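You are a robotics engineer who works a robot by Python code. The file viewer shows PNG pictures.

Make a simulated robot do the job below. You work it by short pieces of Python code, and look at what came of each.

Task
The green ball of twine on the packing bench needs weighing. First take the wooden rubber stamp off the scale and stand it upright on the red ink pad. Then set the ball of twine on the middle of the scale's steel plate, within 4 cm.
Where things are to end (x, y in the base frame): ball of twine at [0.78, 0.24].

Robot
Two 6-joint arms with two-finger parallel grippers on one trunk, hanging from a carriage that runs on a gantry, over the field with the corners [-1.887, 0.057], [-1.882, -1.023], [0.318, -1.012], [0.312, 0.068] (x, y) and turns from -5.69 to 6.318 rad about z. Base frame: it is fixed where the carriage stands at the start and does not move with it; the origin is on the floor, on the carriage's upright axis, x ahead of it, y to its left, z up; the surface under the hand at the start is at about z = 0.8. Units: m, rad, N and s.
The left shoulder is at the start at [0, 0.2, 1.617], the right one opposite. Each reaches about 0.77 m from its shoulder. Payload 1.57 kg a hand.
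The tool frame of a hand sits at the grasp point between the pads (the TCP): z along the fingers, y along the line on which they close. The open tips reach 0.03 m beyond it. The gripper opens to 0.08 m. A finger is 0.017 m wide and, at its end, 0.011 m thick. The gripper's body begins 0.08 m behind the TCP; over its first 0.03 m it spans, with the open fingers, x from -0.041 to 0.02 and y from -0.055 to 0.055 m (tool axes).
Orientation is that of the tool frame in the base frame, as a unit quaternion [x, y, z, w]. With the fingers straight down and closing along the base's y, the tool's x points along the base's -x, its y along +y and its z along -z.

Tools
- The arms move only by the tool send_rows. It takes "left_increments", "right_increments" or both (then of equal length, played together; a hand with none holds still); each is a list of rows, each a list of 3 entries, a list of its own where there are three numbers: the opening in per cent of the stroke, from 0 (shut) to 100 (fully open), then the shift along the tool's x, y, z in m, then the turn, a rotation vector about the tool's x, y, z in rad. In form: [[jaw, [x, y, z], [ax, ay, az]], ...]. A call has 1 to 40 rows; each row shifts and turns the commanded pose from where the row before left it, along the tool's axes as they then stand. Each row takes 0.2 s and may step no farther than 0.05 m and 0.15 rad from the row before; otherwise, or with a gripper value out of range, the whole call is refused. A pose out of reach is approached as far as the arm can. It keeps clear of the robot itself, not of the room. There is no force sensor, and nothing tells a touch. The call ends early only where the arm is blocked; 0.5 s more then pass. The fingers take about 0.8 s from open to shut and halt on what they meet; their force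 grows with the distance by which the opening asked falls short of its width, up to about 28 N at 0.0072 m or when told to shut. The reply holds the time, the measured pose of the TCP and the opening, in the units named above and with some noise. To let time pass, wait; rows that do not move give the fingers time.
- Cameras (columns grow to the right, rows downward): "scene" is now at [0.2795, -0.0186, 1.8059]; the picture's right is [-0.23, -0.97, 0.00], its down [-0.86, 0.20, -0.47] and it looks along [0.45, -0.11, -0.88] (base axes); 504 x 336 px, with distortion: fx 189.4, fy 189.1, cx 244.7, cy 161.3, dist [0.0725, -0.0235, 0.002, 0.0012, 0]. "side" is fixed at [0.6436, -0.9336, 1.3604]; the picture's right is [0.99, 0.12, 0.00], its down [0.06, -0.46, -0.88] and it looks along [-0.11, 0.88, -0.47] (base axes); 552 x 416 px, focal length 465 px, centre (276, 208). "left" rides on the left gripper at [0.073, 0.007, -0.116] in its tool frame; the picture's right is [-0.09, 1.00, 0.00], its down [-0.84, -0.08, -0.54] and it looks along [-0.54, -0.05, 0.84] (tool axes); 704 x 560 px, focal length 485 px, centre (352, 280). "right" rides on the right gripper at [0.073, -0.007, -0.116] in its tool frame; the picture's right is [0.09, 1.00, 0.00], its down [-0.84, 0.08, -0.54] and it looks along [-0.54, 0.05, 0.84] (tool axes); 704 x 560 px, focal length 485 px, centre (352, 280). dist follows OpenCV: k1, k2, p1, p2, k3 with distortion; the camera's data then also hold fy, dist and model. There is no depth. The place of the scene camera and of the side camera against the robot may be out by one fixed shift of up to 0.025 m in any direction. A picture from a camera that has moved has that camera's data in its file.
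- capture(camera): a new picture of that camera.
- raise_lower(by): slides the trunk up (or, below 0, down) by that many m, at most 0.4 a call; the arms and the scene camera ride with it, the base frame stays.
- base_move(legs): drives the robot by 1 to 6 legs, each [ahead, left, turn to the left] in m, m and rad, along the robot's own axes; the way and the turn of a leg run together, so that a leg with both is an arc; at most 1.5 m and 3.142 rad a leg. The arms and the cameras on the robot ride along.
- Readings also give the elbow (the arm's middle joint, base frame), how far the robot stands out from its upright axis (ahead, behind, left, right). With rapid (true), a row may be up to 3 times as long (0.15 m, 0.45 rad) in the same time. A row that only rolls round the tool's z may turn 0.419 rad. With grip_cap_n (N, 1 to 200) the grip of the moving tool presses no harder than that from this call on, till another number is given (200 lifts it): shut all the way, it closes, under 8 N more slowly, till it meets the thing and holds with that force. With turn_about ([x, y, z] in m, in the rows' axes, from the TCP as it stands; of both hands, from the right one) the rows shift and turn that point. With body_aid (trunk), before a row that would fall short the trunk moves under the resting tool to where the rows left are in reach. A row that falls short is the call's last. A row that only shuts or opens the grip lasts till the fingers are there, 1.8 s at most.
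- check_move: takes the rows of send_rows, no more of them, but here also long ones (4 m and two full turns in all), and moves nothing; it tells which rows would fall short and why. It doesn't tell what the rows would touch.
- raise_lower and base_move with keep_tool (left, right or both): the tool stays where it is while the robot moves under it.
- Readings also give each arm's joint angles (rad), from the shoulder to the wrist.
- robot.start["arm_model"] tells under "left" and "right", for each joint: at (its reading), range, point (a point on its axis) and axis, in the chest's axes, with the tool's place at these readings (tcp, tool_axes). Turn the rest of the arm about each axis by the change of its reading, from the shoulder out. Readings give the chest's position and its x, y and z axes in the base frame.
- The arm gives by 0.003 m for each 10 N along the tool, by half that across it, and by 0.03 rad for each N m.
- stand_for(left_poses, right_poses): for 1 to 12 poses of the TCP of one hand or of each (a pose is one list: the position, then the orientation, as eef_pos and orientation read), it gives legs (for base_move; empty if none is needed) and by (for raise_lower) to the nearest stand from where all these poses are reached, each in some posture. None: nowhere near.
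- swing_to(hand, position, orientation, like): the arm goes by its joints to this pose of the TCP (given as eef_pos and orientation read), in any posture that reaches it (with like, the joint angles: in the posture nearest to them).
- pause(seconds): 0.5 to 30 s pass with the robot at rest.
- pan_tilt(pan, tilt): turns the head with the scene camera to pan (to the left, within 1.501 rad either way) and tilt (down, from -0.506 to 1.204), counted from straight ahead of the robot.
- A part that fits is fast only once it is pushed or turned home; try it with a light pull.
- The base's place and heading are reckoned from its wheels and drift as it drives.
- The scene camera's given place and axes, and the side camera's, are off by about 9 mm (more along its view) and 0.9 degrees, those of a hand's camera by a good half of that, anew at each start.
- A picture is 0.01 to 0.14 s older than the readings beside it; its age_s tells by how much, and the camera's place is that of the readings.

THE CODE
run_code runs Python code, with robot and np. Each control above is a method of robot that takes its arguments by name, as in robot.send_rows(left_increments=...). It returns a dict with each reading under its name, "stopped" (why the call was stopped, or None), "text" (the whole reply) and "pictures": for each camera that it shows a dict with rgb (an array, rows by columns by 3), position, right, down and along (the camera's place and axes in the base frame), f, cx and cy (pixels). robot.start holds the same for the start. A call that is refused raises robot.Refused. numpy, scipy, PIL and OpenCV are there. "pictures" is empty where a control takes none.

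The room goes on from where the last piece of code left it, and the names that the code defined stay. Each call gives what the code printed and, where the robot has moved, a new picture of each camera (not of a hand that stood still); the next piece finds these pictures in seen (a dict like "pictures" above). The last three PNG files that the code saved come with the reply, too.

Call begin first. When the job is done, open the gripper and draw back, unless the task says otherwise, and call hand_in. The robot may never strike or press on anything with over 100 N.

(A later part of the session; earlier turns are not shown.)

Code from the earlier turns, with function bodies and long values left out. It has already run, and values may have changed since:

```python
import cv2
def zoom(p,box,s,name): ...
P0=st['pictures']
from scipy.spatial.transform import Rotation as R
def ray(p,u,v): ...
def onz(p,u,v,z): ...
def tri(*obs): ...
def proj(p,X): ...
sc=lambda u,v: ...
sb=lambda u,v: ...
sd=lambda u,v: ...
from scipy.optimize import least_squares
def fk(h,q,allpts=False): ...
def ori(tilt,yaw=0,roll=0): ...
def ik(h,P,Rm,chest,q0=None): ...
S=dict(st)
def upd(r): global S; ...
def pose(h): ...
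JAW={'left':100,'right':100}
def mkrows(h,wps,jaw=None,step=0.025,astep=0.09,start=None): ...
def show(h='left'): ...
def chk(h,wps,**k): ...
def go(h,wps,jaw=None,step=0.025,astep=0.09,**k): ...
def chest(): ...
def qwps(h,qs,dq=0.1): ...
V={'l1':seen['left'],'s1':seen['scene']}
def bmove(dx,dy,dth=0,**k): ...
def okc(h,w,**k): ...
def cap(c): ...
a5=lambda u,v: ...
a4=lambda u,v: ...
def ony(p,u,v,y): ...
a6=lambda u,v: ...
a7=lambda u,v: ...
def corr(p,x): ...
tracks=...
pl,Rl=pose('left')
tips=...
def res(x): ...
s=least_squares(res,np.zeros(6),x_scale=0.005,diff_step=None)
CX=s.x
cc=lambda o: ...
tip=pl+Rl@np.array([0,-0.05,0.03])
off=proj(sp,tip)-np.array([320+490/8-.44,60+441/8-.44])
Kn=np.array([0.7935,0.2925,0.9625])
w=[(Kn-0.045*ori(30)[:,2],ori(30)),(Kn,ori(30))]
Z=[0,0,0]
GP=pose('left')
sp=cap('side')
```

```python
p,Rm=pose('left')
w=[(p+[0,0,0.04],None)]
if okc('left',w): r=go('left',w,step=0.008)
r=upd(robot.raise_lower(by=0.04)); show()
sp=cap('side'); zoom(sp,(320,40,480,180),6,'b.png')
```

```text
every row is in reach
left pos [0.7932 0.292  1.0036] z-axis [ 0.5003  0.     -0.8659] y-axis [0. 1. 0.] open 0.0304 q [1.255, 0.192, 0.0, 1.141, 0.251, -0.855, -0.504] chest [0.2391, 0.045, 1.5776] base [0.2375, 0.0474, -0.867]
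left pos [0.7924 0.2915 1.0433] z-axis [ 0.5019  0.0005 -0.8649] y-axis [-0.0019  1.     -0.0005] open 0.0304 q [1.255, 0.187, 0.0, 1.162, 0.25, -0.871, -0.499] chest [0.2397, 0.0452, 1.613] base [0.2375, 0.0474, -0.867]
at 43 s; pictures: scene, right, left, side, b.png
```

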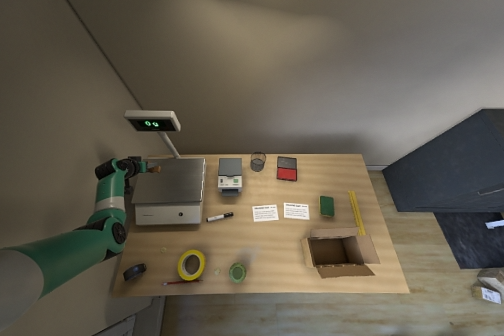

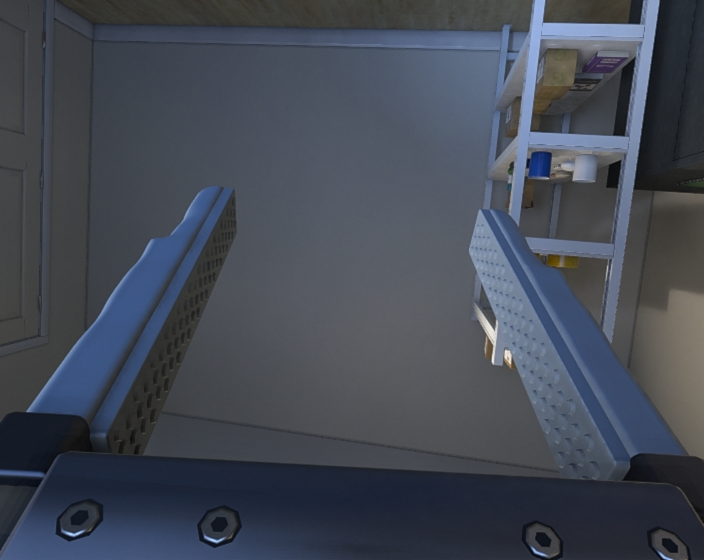

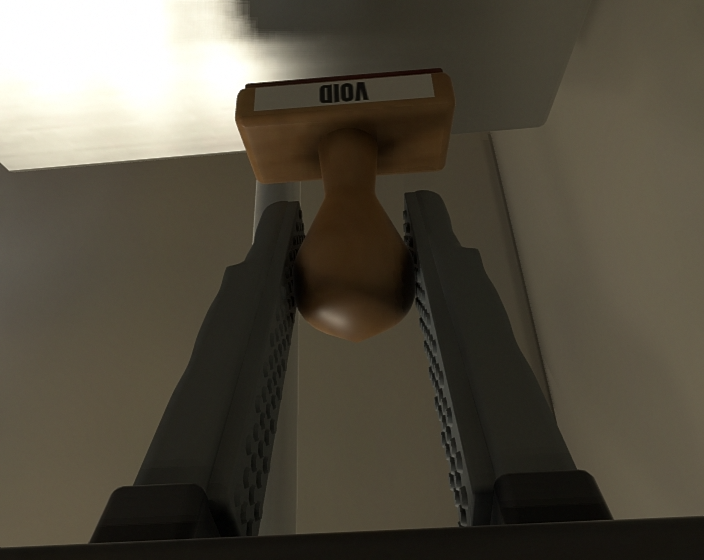

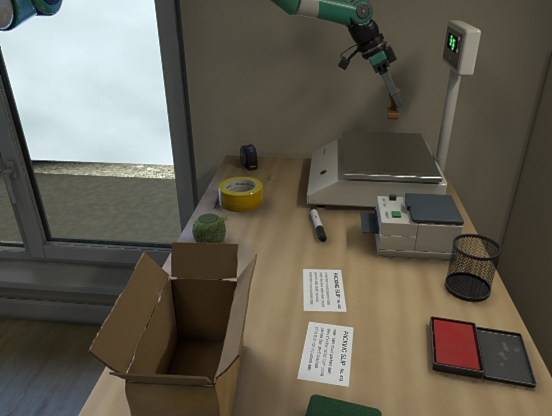

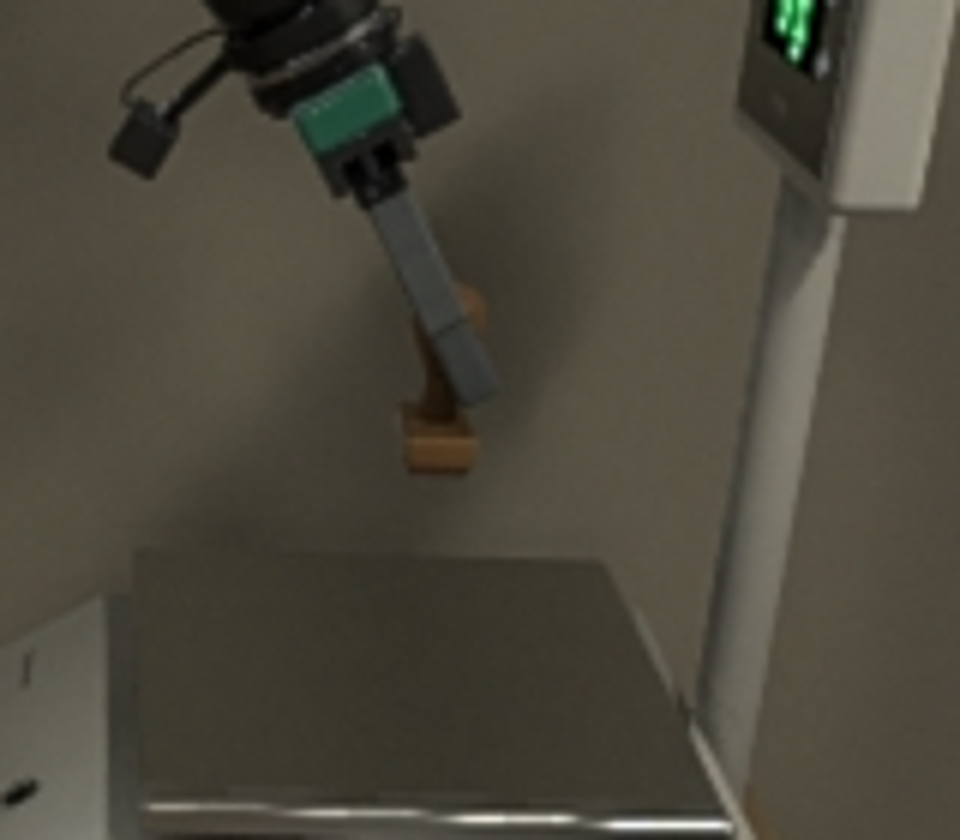

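```python
w=[((0.69,0.13,1.042),ori(30,-7))]
if okc('left',w):
    r=go('left',w,step=0.015)
    r=bmove(0.03,-0.40)
V['m1']=cap('left')
```

```text
every row is in reach
left pos [0.6904 0.1299 1.0437] z-axis [ 0.4955 -0.0638 -0.8663] y-axis [ 0.1245  0.9922 -0.0018] open 0.0304 q [0.71, -0.23, 0.0, 1.627, -0.019, -0.873, 0.042] chest [0.2398, 0.0452, 1.6129] base [0.2375, 0.0474, -0.867]
left pos [ 0.7142 -0.2702  1.0429] z-axis [ 0.4955 -0.0638 -0.8663] y-axis [ 0.1245  0.9922 -0.0018] open 0.0304 q [0.712, -0.229, 0.0, 1.625, -0.017, -0.873, 0.038] chest [0.2638, -0.3543, 1.6129] base [0.2604, -0.3556, -0.869]
at 48 s; pictures: scene, right, left, side
```

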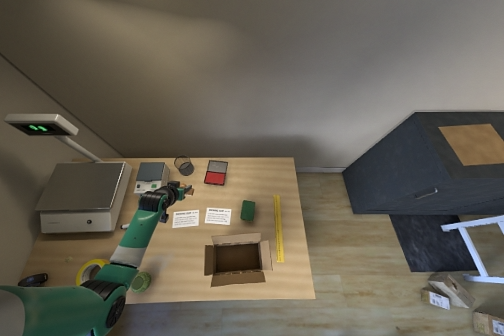

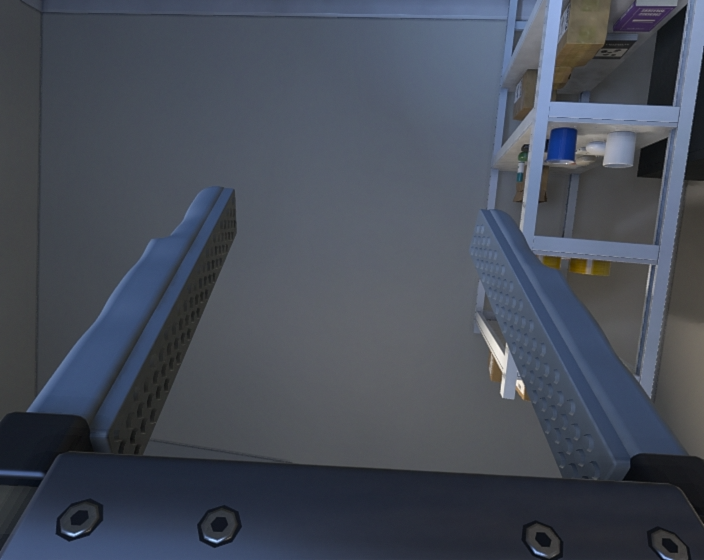

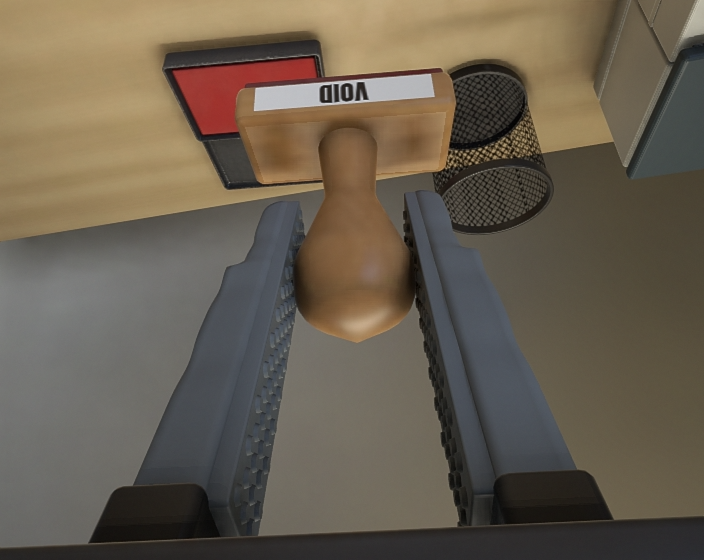

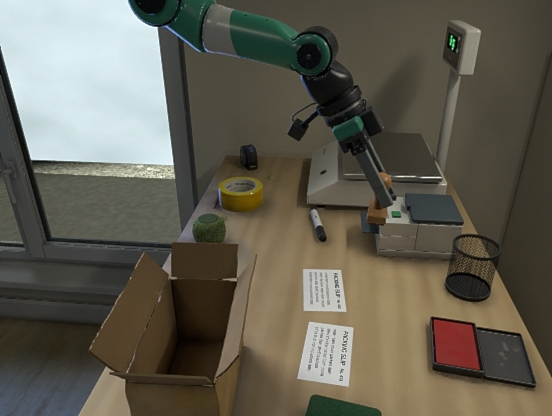

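```python
r=bmove(0.025,-0.10)
V['m2']=cap('left')
r=upd(robot.raise_lower(by=-0.06)); show()
V['m3']=cap('left')
zoom(V['m1'],(130,10,530,210),3,'a.png');zoom(V['m2'],(170,0,570,200),3,'b.png');zoom(V['m3'],(170,20,570,220),3,'c.png')
```

```text
left pos [ 0.7404 -0.3701  1.0409] z-axis [ 0.4955 -0.0638 -0.8663] y-axis [ 0.1245  0.9922 -0.0018] open 0.0304 q [0.712, -0.229, 0.0, 1.625, -0.017, -0.873, 0.04] chest [0.2892, -0.4553, 1.6134] base [0.2864, -0.4538, -0.87]
left pos [ 0.7396 -0.3694  0.9824] z-axis [ 0.4955 -0.0638 -0.8663] y-axis [ 0.1245  0.9922 -0.0018] open 0.0304 q [0.712, -0.23, 0.0, 1.627, -0.019, -0.874, 0.04] chest [0.2888, -0.454, 1.5526] base [0.2866, -0.4542, -0.87]
at 51 s; pictures: scene, right, left, side, a.png, b.png, c.png
```

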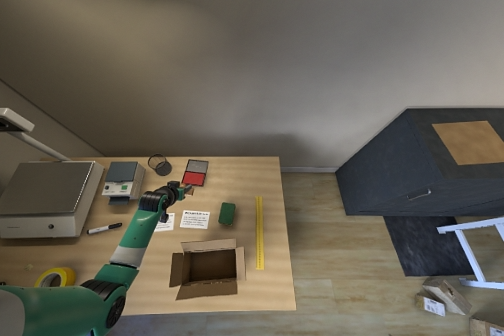

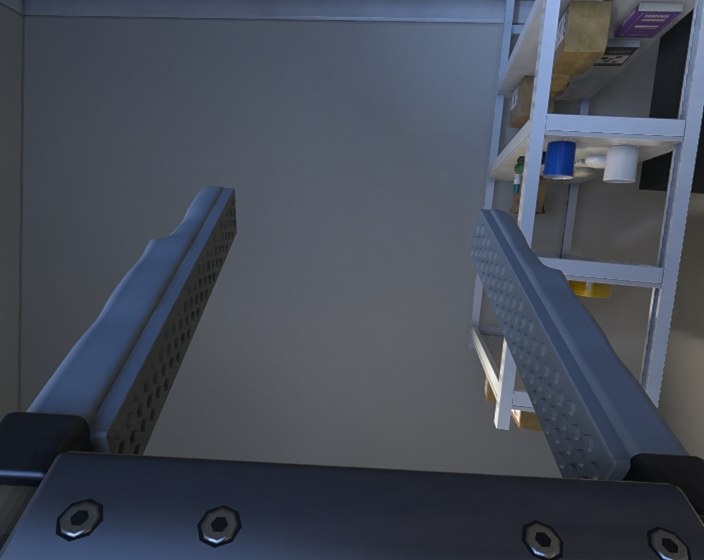

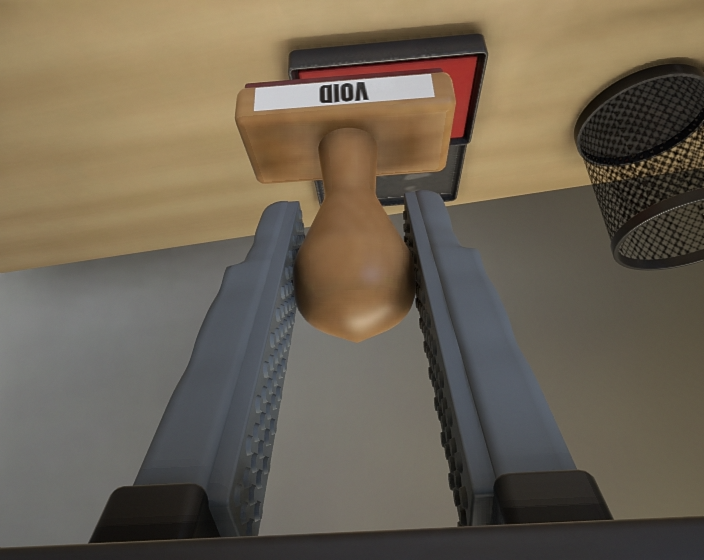

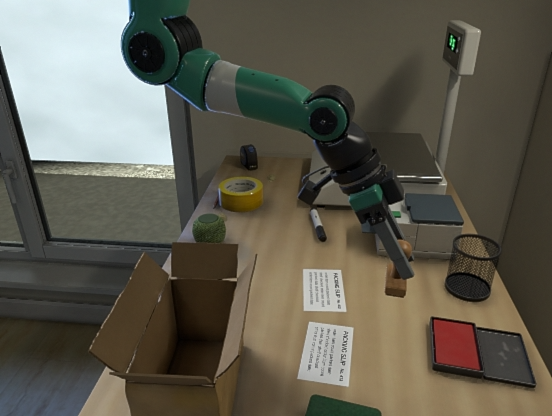

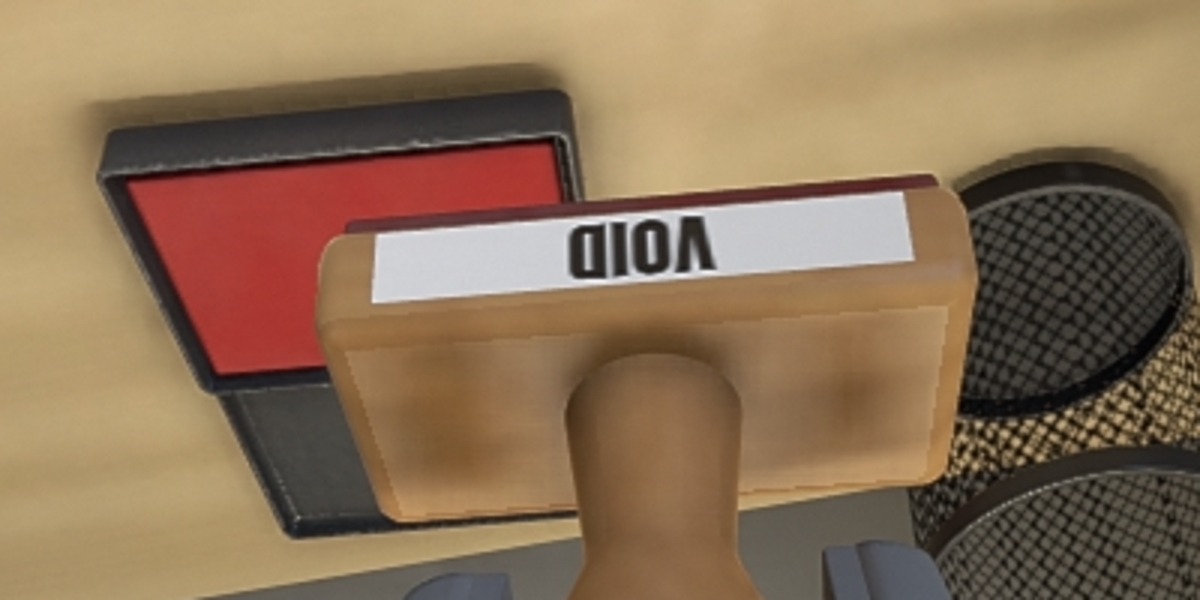

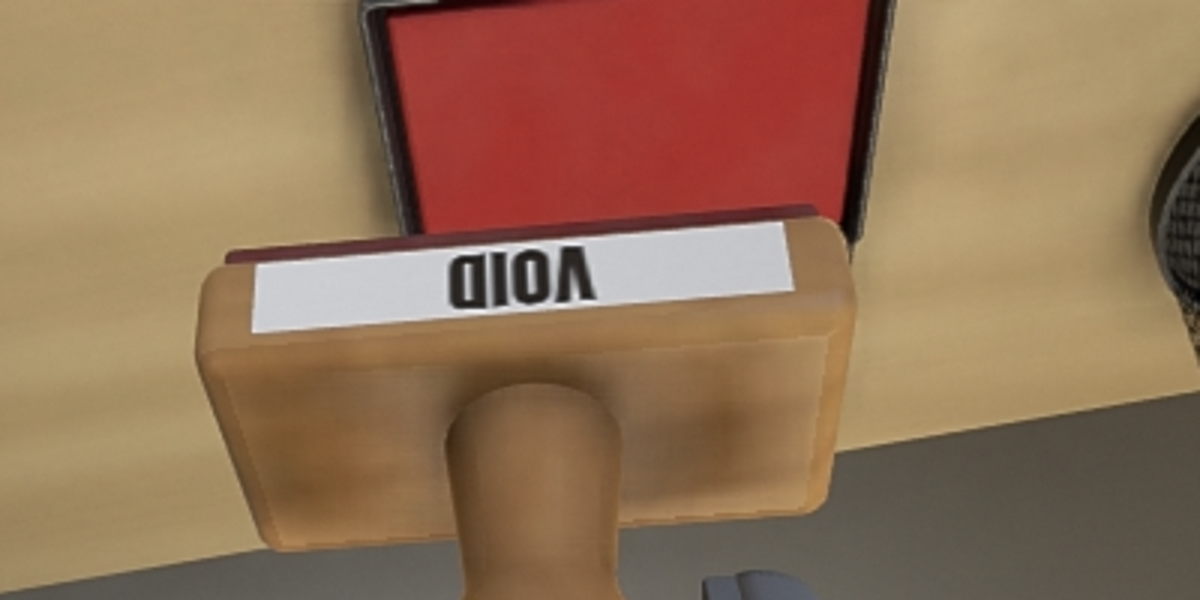

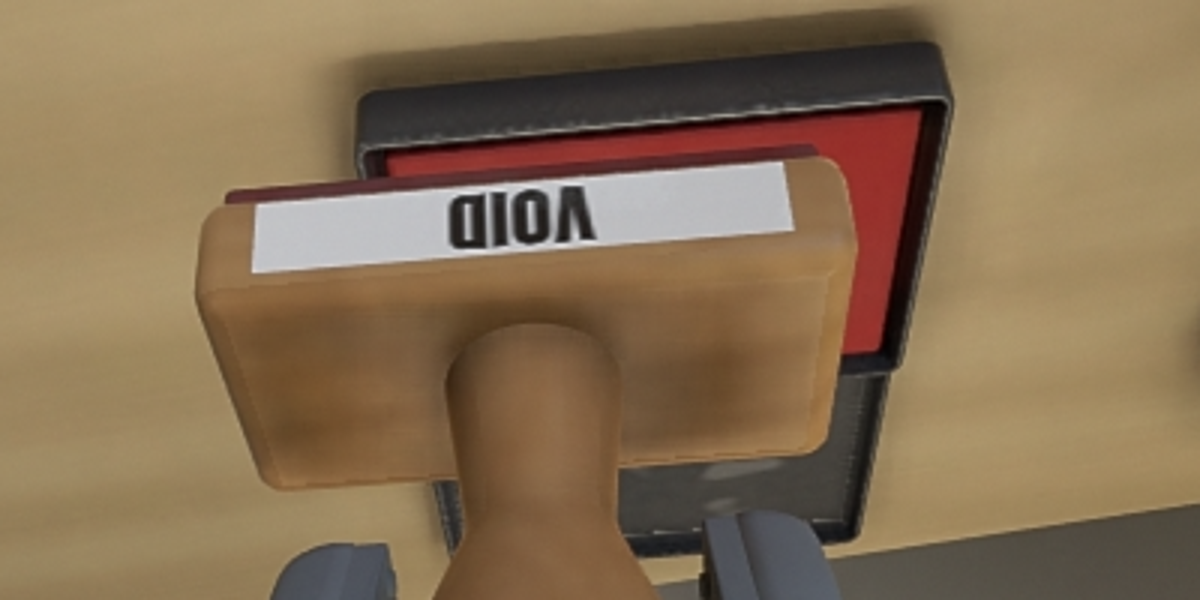

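```python
C=lambda k:corr(V[k],CX)
m1=lambda u,v:(C('m1'),130+u/3-.33,10+v/3-.33)
m2=lambda u,v:(C('m2'),170+u/3-.33,0+v/3-.33)
m3=lambda u,v:(C('m3'),170+u/3-.33,20+v/3-.33)
A=tri(m1(127,181),m2(388,17),m3(386,155)); B=tri(m1(553,142),m3(922,109)); print(A,B)
zp=(A[0][2]+B[0][2])/2
for z in (zp,0.81):
    c1=onz(*m1(217,374),z); c2=onz(*m3(881,351),z); a=onz(*m1(127,181),z); b=onz(*m3(922,109),z)
    print(z,a,b,c1,c2,'centre',(a+b+c1+c2)/4)
print('case bottom',tri(m1(108,133),m3(362,95)),tri(m1(566,92),m3(937,44)))
# stamp sole from views while it stood on the plate
a8=lambda u,v:(C('l8'),u,v)
print('sole',tri(cc(a6(673,212)),cc(a7(304,60)),a8(245.5,84.5)),tri(cc(a6(1046,185)),cc(a7(688,28)),a8(441.5,68.5)))
print('GP',GP[0])
```

```text
(array([ 0.811 , -0.4071,  0.8084]), array([0.0004, 0.0008, 0.0009])) (array([ 0.8251, -0.309 ,  0.8069]), array([0.0001, 0.0001]))
0.8076272280390893 [ 0.812  -0.4077  0.8076] [ 0.8244 -0.3091  0.8076] [ 0.8731 -0.416   0.8076] [ 0.8859 -0.3166  0.8076] centre [ 0.8488 -0.3623  0.8076]
0.81 [ 0.8103 -0.4064  0.81  ] [ 0.8224 -0.3095  0.81  ] [ 0.8709 -0.4146  0.81  ] [ 0.8833 -0.3169  0.81  ] centre [ 0.8467 -0.3619  0.81  ]
case bottom (array([ 0.8072, -0.4117,  0.7951]), array([0.0004, 0.0004])) (array([ 0.8208, -0.3047,  0.7961]), array([0.0003, 0.0003]))
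sole (array([0.7811, 0.2639, 0.9034]), array([0.0013, 0.0006, 0.0008])) (array([0.7815, 0.3205, 0.9038]), array([0.0014, 0.0005, 0.0009]))
GP [0.7941 0.2915 0.9639]
at 51 s; pictures: none, as the robot has not moved
```

```python
w=[((0.848,-0.362,0.98),ori(30,-7))]
if okc('left',w):
    r=go('left',w,step=0.015)
    r=upd(robot.raise_lower(by=-0.075)); show()
    w=[((0.848,-0.362,0.89),ori(30,-7))]
    if okc('left',w): r=go('left',w,step=0.006)
V['m4']=cap('left')
sp=cap('side'); zoom(sp,(400,250,552,400),6,'b.png')
```

```text
every row is in reach
left pos [ 0.8469 -0.3618  0.9799] z-axis [ 0.4955 -0.0638 -0.8663] y-axis [ 0.1245  0.9922 -0.0018] open 0.0304 q [0.794, 0.134, 0.0, 1.22, 0.037, -0.834, -0.066] chest [0.2889, -0.454, 1.5527] base [0.2866, -0.4542, -0.87]
left pos [ 0.8471 -0.363   0.9058] z-axis [ 0.4955 -0.0638 -0.8663] y-axis [ 0.1245  0.9922 -0.0018] open 0.0304 q [0.794, 0.131, 0.0, 1.227, 0.035, -0.836, -0.066] chest [0.2894, -0.4551, 1.4782] base [0.2866, -0.4542, -0.87]
every row is in reach
left pos [ 0.848  -0.3624  0.8895] z-axis [ 0.4954 -0.0643 -0.8663] y-axis [ 0.1264  0.992  -0.0013] open 0.0304 q [0.796, 0.161, 0.0, 1.115, 0.04, -0.754, -0.075] chest [0.2893, -0.4551, 1.4782] base [0.2866, -0.4542, -0.87]
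at 56 s; pictures: scene, right, left, side, b.png
```

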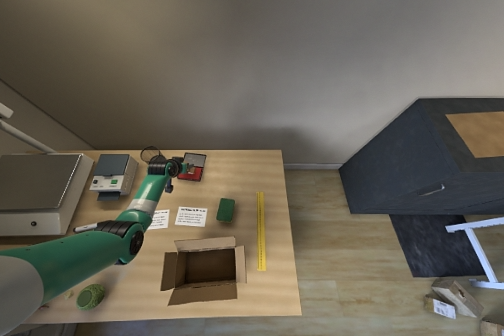

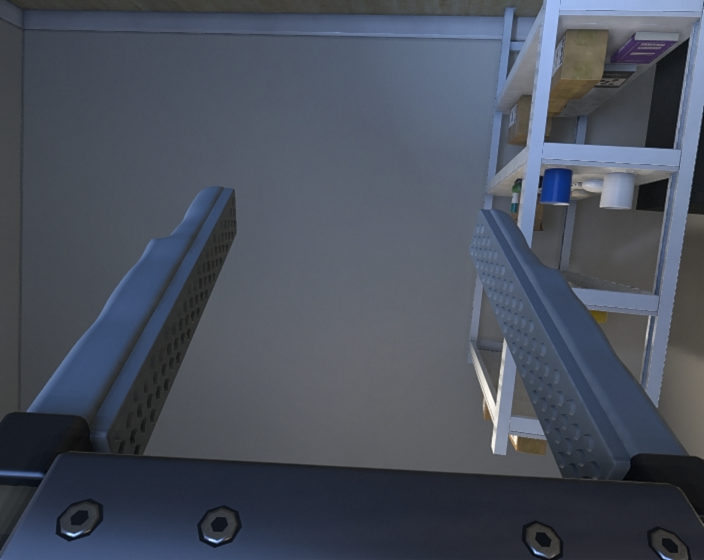

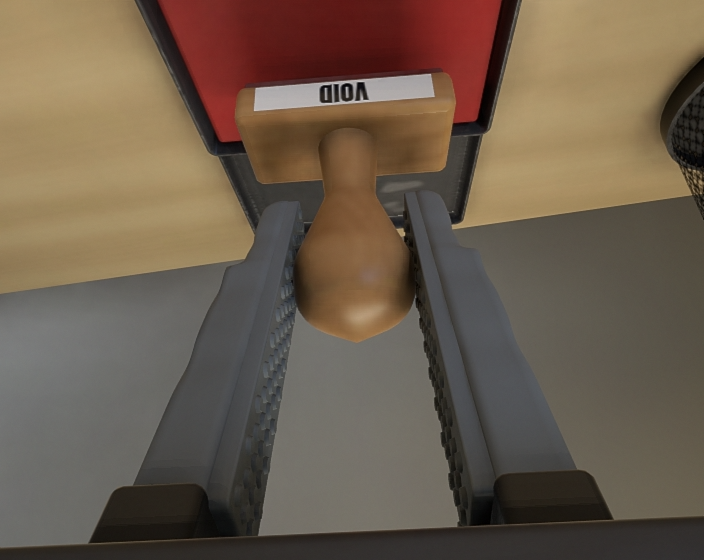

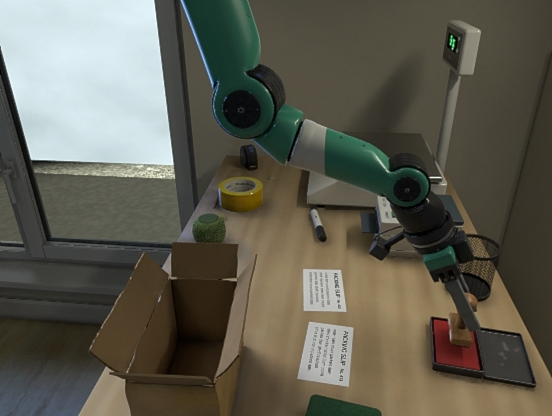

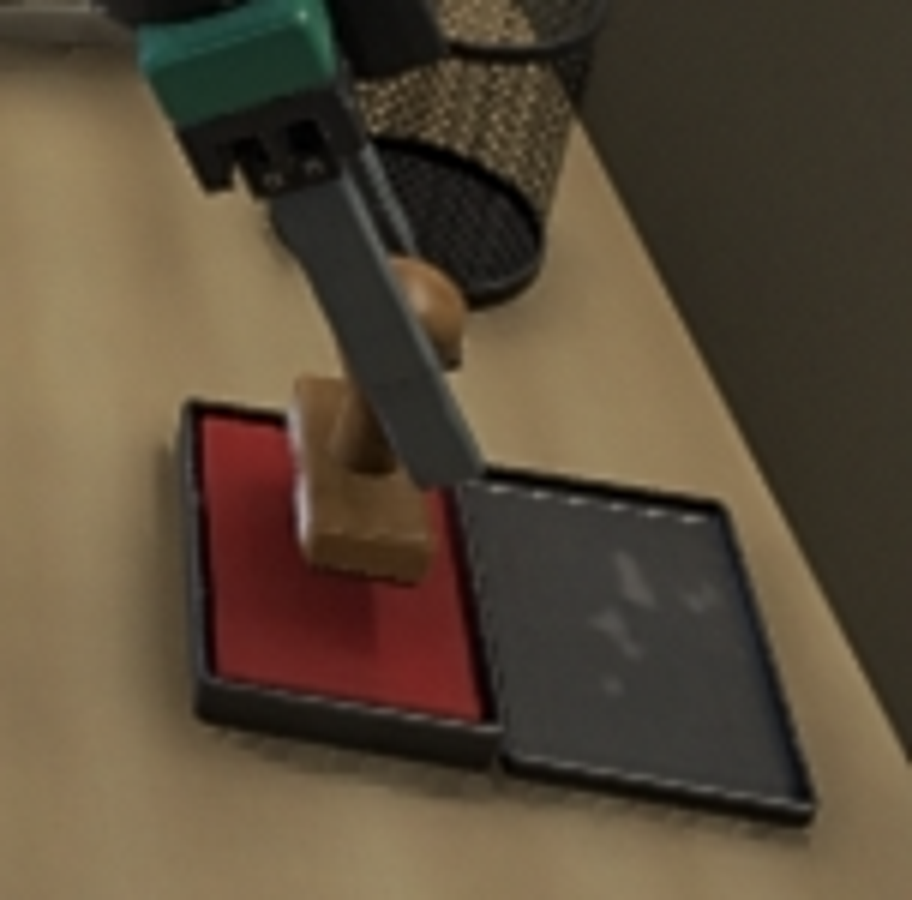

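```python
print(tri(m1(217,374),(C('m4'),220,142)),tri(m3(881,351),(C('m4'),477,121)))
def gray(p): return cv2.cvtColor(p['rgb'],cv2.COLOR_RGB2GRAY).astype(np.float32)
def track(p0,p1,box,m=30):
    x0,y0,x1,y1=box; t=gray(p0)[y0:y1,x0:x1]
    X0,Y0=max(0,x0-m),max(0,y0-m)
    s=cv2.matchTemplate(gray(p1)[Y0:y1+m,X0:x1+m],t,cv2.TM_CCOEFF_NORMED)
    j,i=np.unravel_index(s.argmax(),s.shape)
    def sub(a,b,c): return 0.5*(a-c)/(a-2*b+c)
    dx=sub(*s[j,i-1:i+2]) if 0<i<s.shape[1]-1 else 0; dy=sub(*s[j-1:j+2,i]) if 0<j<s.shape[0]-1 else 0
    return np.array([X0+i+dx-x0,Y0+j+dy-y0,s.max()])
def nudge(h,d,n=1,hold=2):
    p,Rm=pose(h); rows=[[JAW[h],(Rm.T@np.array(d)/n).tolist(),Z]]*n+[[JAW[h],Z,Z]]*hold
    return upd(robot.send_rows(**{h+'_increments':rows}))
prev=V['m4']
for d in (0.006,0.005,0.004):
    nudge('left',[0,0,-d],n=2); p=cap('left')
    cu,cv_=proj(corr(prev,CX),[0.886,-0.3166,0.8076]).astype(int)
    print(S['left_eef_pos'],'pad',track(prev,p,(int(cu)-12,int(cv_)-20,int(cu)+25,int(cv_)+25)),'stamp',track(V['m4'],p,(300,80,400,108)))
    prev=p
sp=cap('side'); zoom(sp,(400,250,552,400),6,'b.png')
```

```text
(array([ 0.8878, -0.4252,  0.7917]), array([0.0002, 0.0002])) (array([ 0.8991, -0.315 ,  0.7953]), array([0.0003, 0.0003]))
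[0.8486, -0.3611, 0.8837] pad [ 0.9583 12.2906  0.9939] stamp [-0.0047  0.0107  0.9965]
[0.8494, -0.3607, 0.8785] pad [2.9069 9.3072 0.9923] stamp [-0.0069  0.0136  0.9958]
[0.8495, -0.3608, 0.8737] pad [2.3428 9.4846 0.9922] stamp [-0.0057  0.017   0.9934]
at 58 s; pictures: scene, left, side, b.png
```

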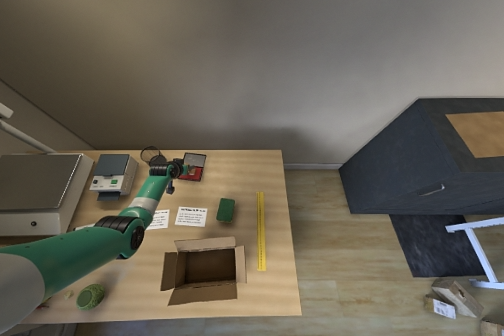

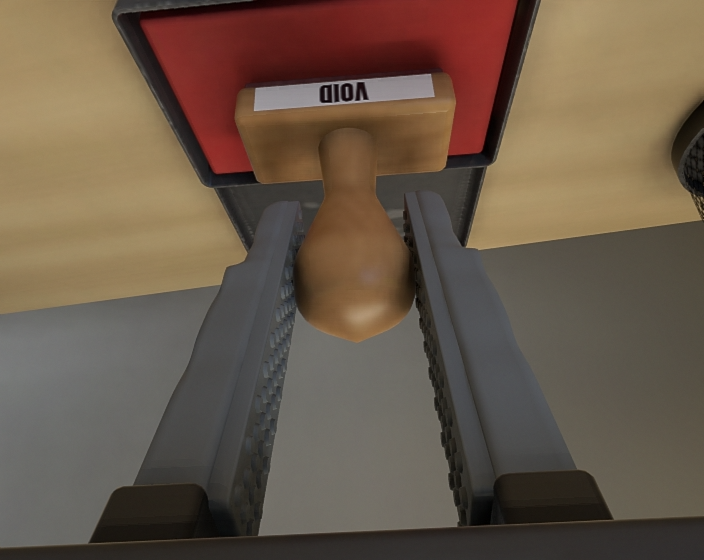

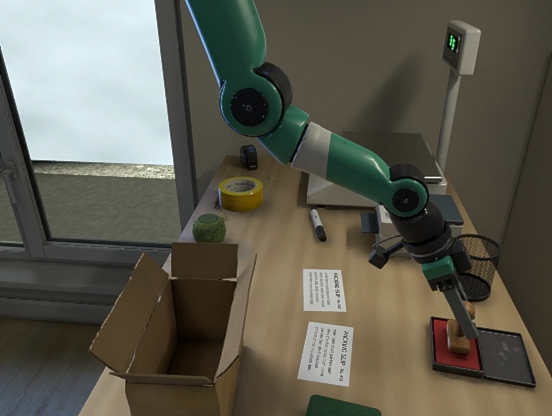

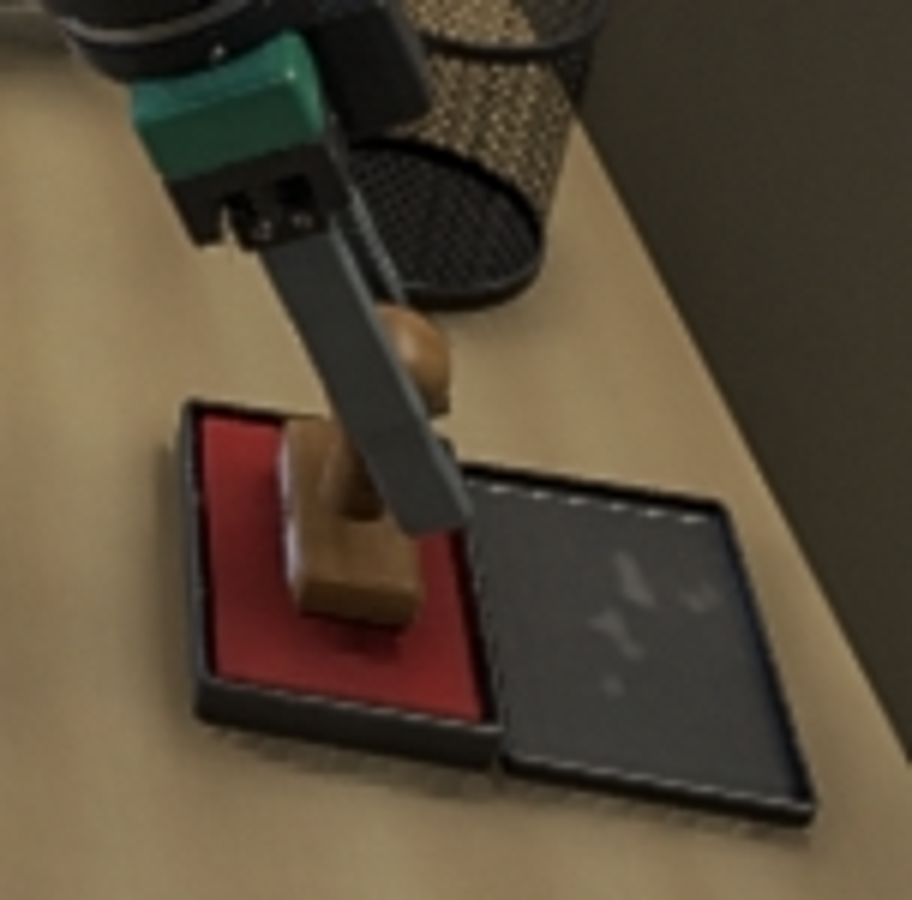

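```python
V['m5']=prev
box=np.array([468,135,505,178])
for i in range(5):
    nudge('left',[0,0,-0.002],n=1,hold=3); p=cap('left')
    t=track(prev,p,tuple(box),m=15); s_=track(V['m4'],p,(300,80,400,108),m=10)
    print(S['left_eef_pos'],'pad',t,'stamp',s_)
    box+=np.round([t[0],t[1],t[0],t[1]]).astype(int); prev=p
    if t[1]<2.2 or abs(s_[1])>0.4: break
sp=cap('side'); zoom(sp,(400,250,552,400),6,'b.png')
zoom(prev,(100,0,560,230),2,'a.png')
```

```text
[0.8484, -0.3607, 0.8725] pad [0.8619 3.0756 0.9942] stamp [-0.0064  0.0164  0.9916]
[0.8494, -0.3607, 0.8706] pad [-0.7388  0.2711  0.9945] stamp [-0.0275 -0.0467  0.9896]
at 60 s; pictures: scene, side, b.png, a.png
```

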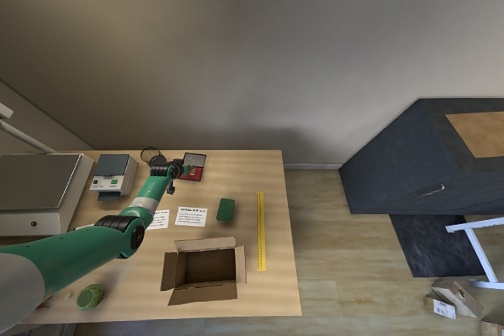

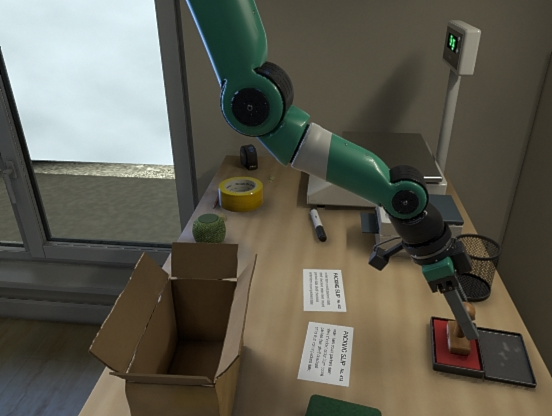

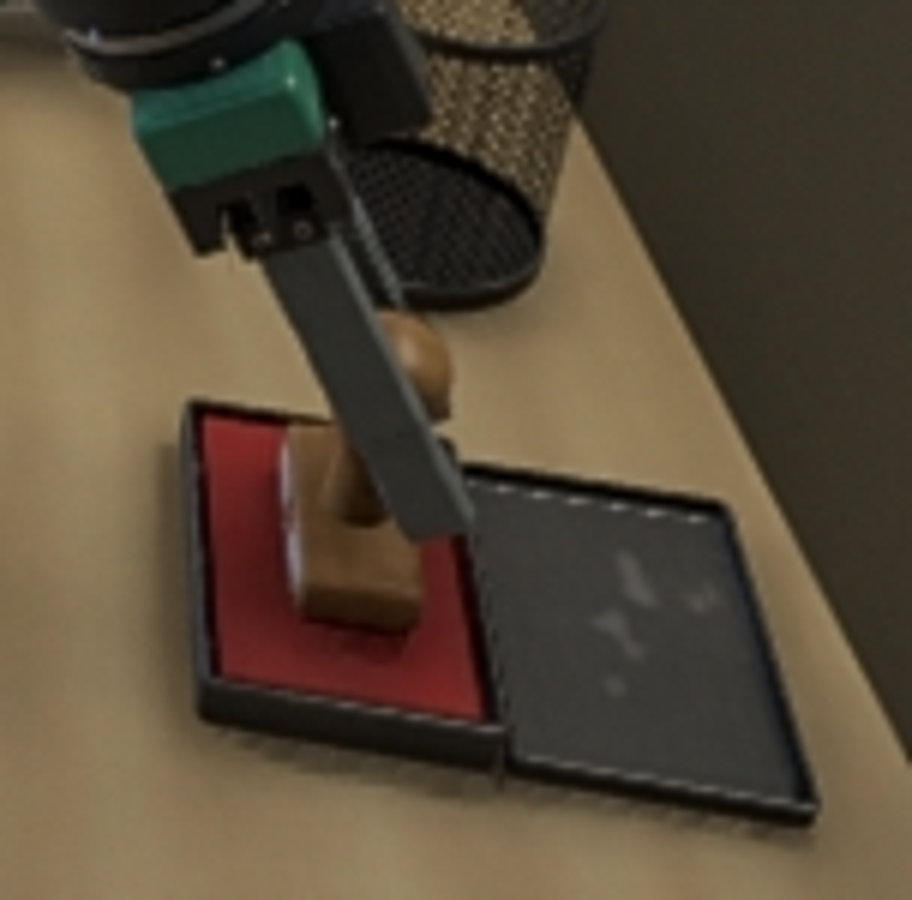

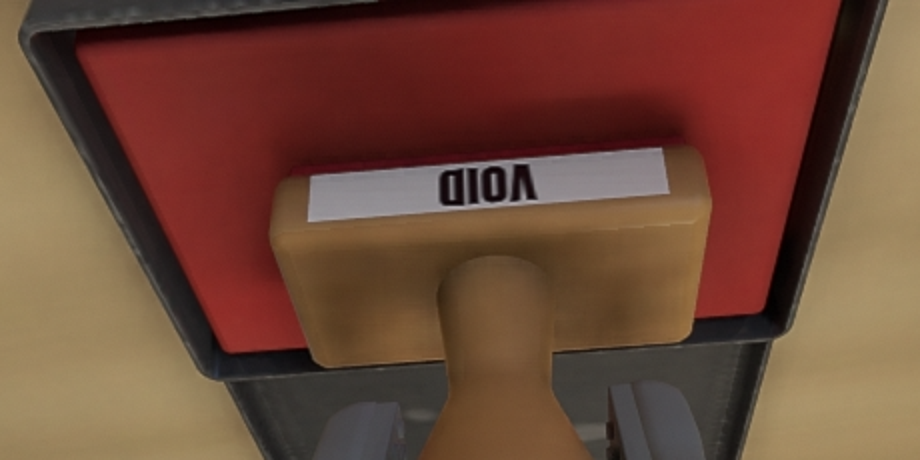

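```python
r=upd(robot.send_rows(left_increments=[[42,Z,Z],[42,Z,Z],[50,Z,Z],[65,Z,Z],[85,Z,Z],[85,Z,Z]])); JAW['left']=85; show()
zoom(cap('left'),(0,0,704,560),1,'a.png')
p,Rm=pose('left')
w=[(p-0.05*Rm[:,2],None),(p-0.05*Rm[:,2]+[-0.05,0.006,0.0],None)]
if okc('left',w): r=go('left',w,step=0.01)
sp=cap('side'); zoom(sp,(400,250,552,400),6,'b.png')
```

```text
left pos [ 0.849  -0.3605  0.8688] z-axis [ 0.4991 -0.0615 -0.8644] y-axis [ 0.122   0.9925 -0.0002] open 0.0679 q [0.796, 0.201, 0.0, 0.963, 0.038, -0.637, -0.07] chest [0.2894, -0.4551, 1.4782] base [0.2866, -0.4542, -0.87]
every row is in reach
left pos [ 0.7738 -0.3525  0.9128] z-axis [ 0.4991 -0.0615 -0.8644] y-axis [ 0.122   0.9925 -0.0002] open 0.0679 q [0.81, -0.136, 0.0, 1.566, 0.037, -0.904, -0.075] chest [0.2893, -0.4551, 1.4782] base [0.2866, -0.4542, -0.87]
at 65 s; pictures: scene, left, side, a.png, b.png
```

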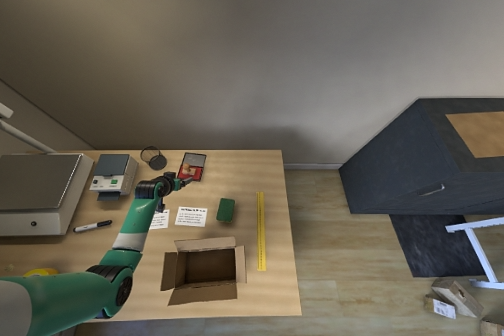

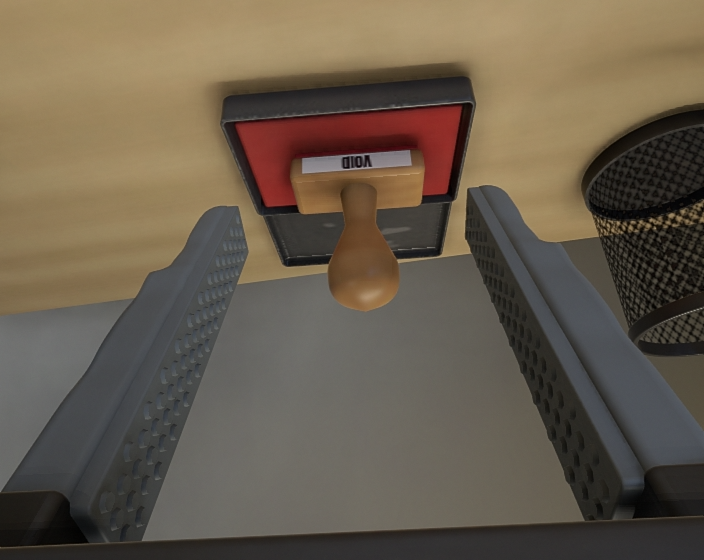

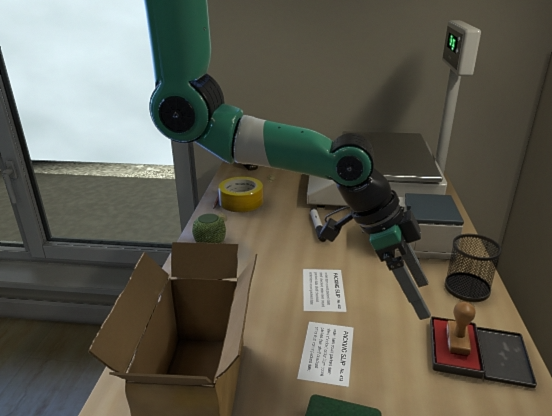

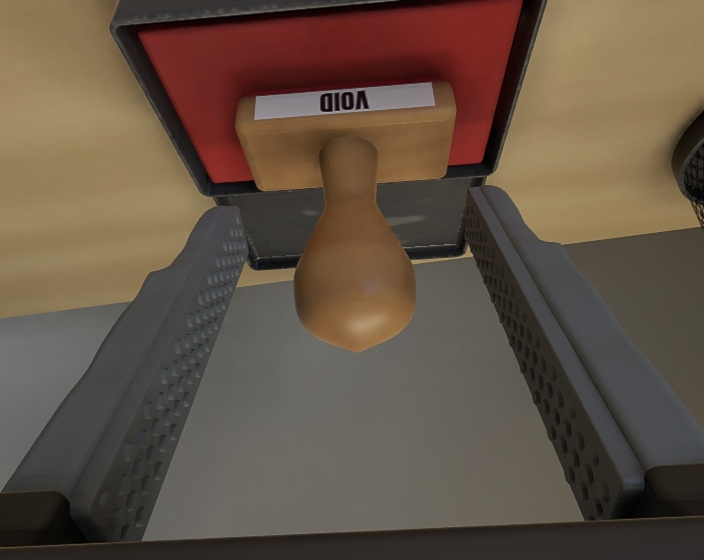

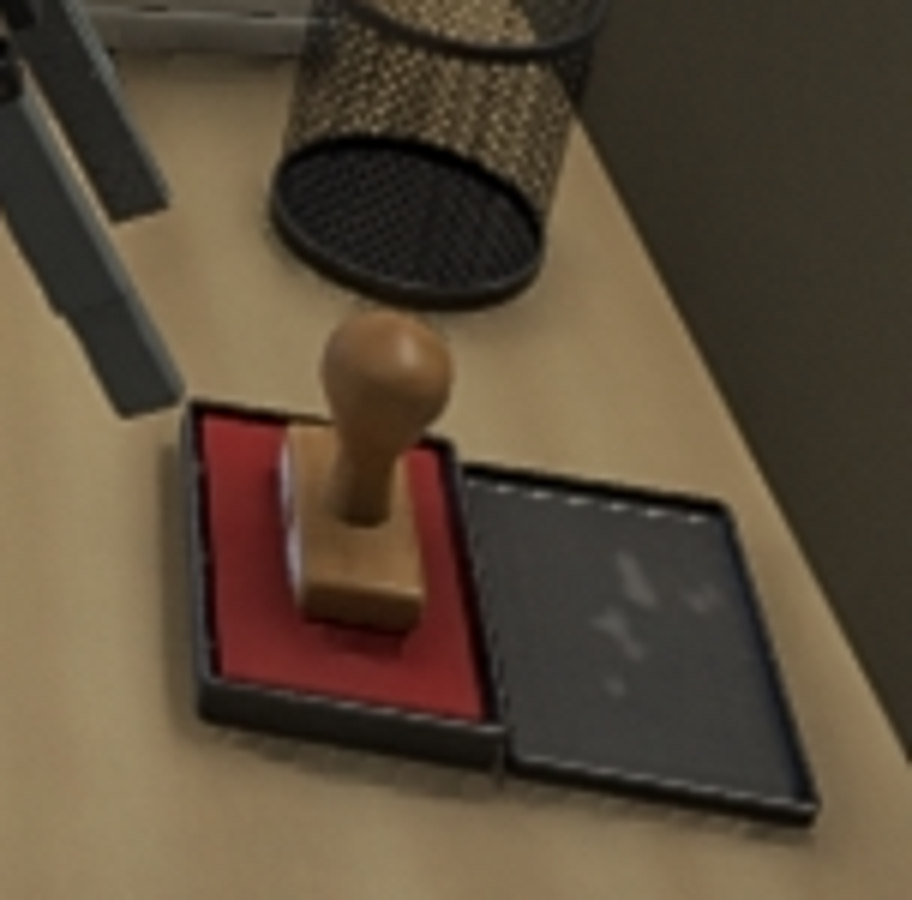

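```python
r=upd(robot.raise_lower(by=0.14)); show()
w=[((0.76,-0.326,1.055),ori(30,0))]
if okc('left',w): r=go('left',w,jaw=100,step=0.015)
r=bmove(0,0.235)
r=bmove(-0.44,0)
w=[((0.25,-0.09,1.05),ori(30,0))]
if okc('left',w): r=go('left',w,step=0.015)
```

```text
left pos [ 0.7748 -0.3529  1.0525] z-axis [ 0.4991 -0.0615 -0.8644] y-axis [ 0.122   0.9925 -0.0002] open 0.0679 q [0.81, -0.133, 0.0, 1.562, 0.037, -0.902, -0.075] chest [0.2889, -0.4561, 1.6184] base [0.2866, -0.4542, -0.87]
every row is in reach
left pos [ 0.7577 -0.3274  1.0573] z-axis [ 0.4986 -0.0039 -0.8668] y-axis [ 0.001   1.     -0.0039] open 0.0802 q [0.869, -0.187, 0.0, 1.63, 0.003, -0.922, -0.002] chest [0.2888, -0.4561, 1.6182] base [0.2866, -0.4542, -0.87]
left pos [ 0.7573 -0.0896  1.0569] z-axis [ 0.4986 -0.0019 -0.8668] y-axis [ 0.0005  1.     -0.0019] open 0.0802 q [0.873, -0.187, 0.0, 1.63, 0.003, -0.922, -0.003] chest [0.2882, -0.2196, 1.6188] base [0.2881, -0.2167, -0.868]
left pos [ 0.3179 -0.0908  1.0572] z-axis [ 0.4986 -0.0019 -0.8668] y-axis [ 0.0005  1.     -0.0019] open 0.0802 q [0.873, -0.187, 0.0, 1.63, 0.003, -0.922, -0.003] chest [-0.1529, -0.2206, 1.6197] base [-0.1531, -0.2245, -0.874]
every row is in reach
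left pos [ 0.2503 -0.0902  1.0498] z-axis [ 0.4986 -0.0019 -0.8668] y-axis [ 0.0005  1.     -0.0019] open 0.0802 q [0.881, -0.391, 0.0, 1.754, 0.01, -0.841, -0.016] chest [-0.1534, -0.2206, 1.6197] base [-0.1536, -0.2245, -0.874]
at 74 s; pictures: scene, right, left, side
```

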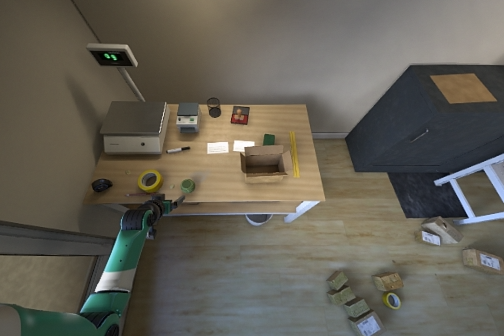

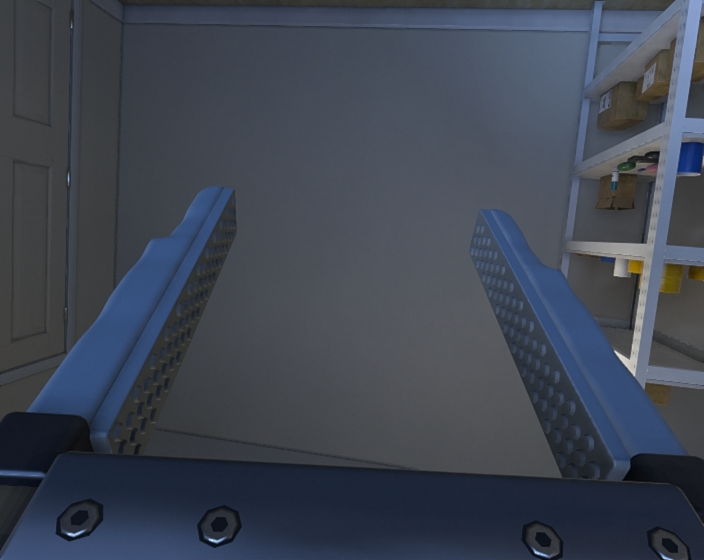

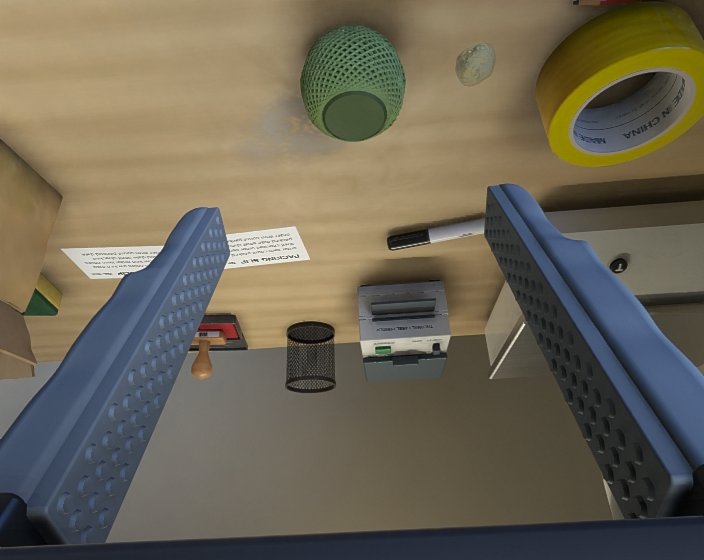

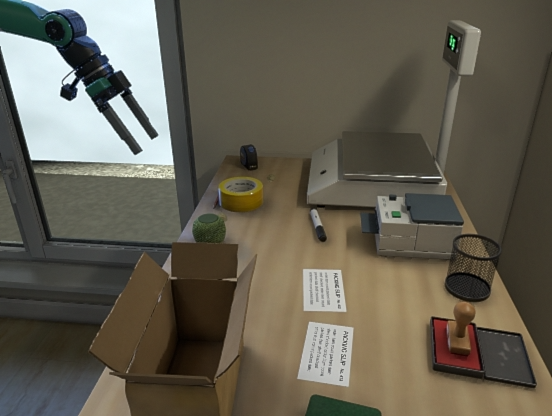

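```python
V['t1']=seen['left']
r=upd(robot.raise_lower(by=-0.155)); show()
V['t2']=cap('left')
w=[((0.32,-0.09,0.905),ori(30,0))]
if okc('left',w): r=go('left',w,step=0.015)
V['t3']=cap('left')
zoom(V['t1'],(250,0,520,180),4,'a.png');zoom(V['t2'],(220,150,490,400),4,'b.png');zoom(V['t3'],(200,60,520,340),3,'c.png')
```

```text
left pos [ 0.2507 -0.0902  0.8949] z-axis [ 0.4986 -0.0019 -0.8668] y-axis [ 0.0005  1.     -0.0019] open 0.0802 q [0.881, -0.393, 0.0, 1.756, 0.009, -0.841, -0.016] chest [-0.152, -0.2194, 1.4635] base [-0.1536, -0.2245, -0.874]
every row is in reach
left pos [ 0.3209 -0.0905  0.9061] z-axis [ 0.4969 -0.0019 -0.8678] y-axis [ 0.0005  1.     -0.0019] open 0.0802 q [0.878, -0.18, 0.0, 1.632, 0.007, -0.932, -0.01] chest [-0.1523, -0.2205, 1.4653] base [-0.1536, -0.2245, -0.874]
at 78 s; pictures: scene, right, left, side, a.png, b.png, c.png
```

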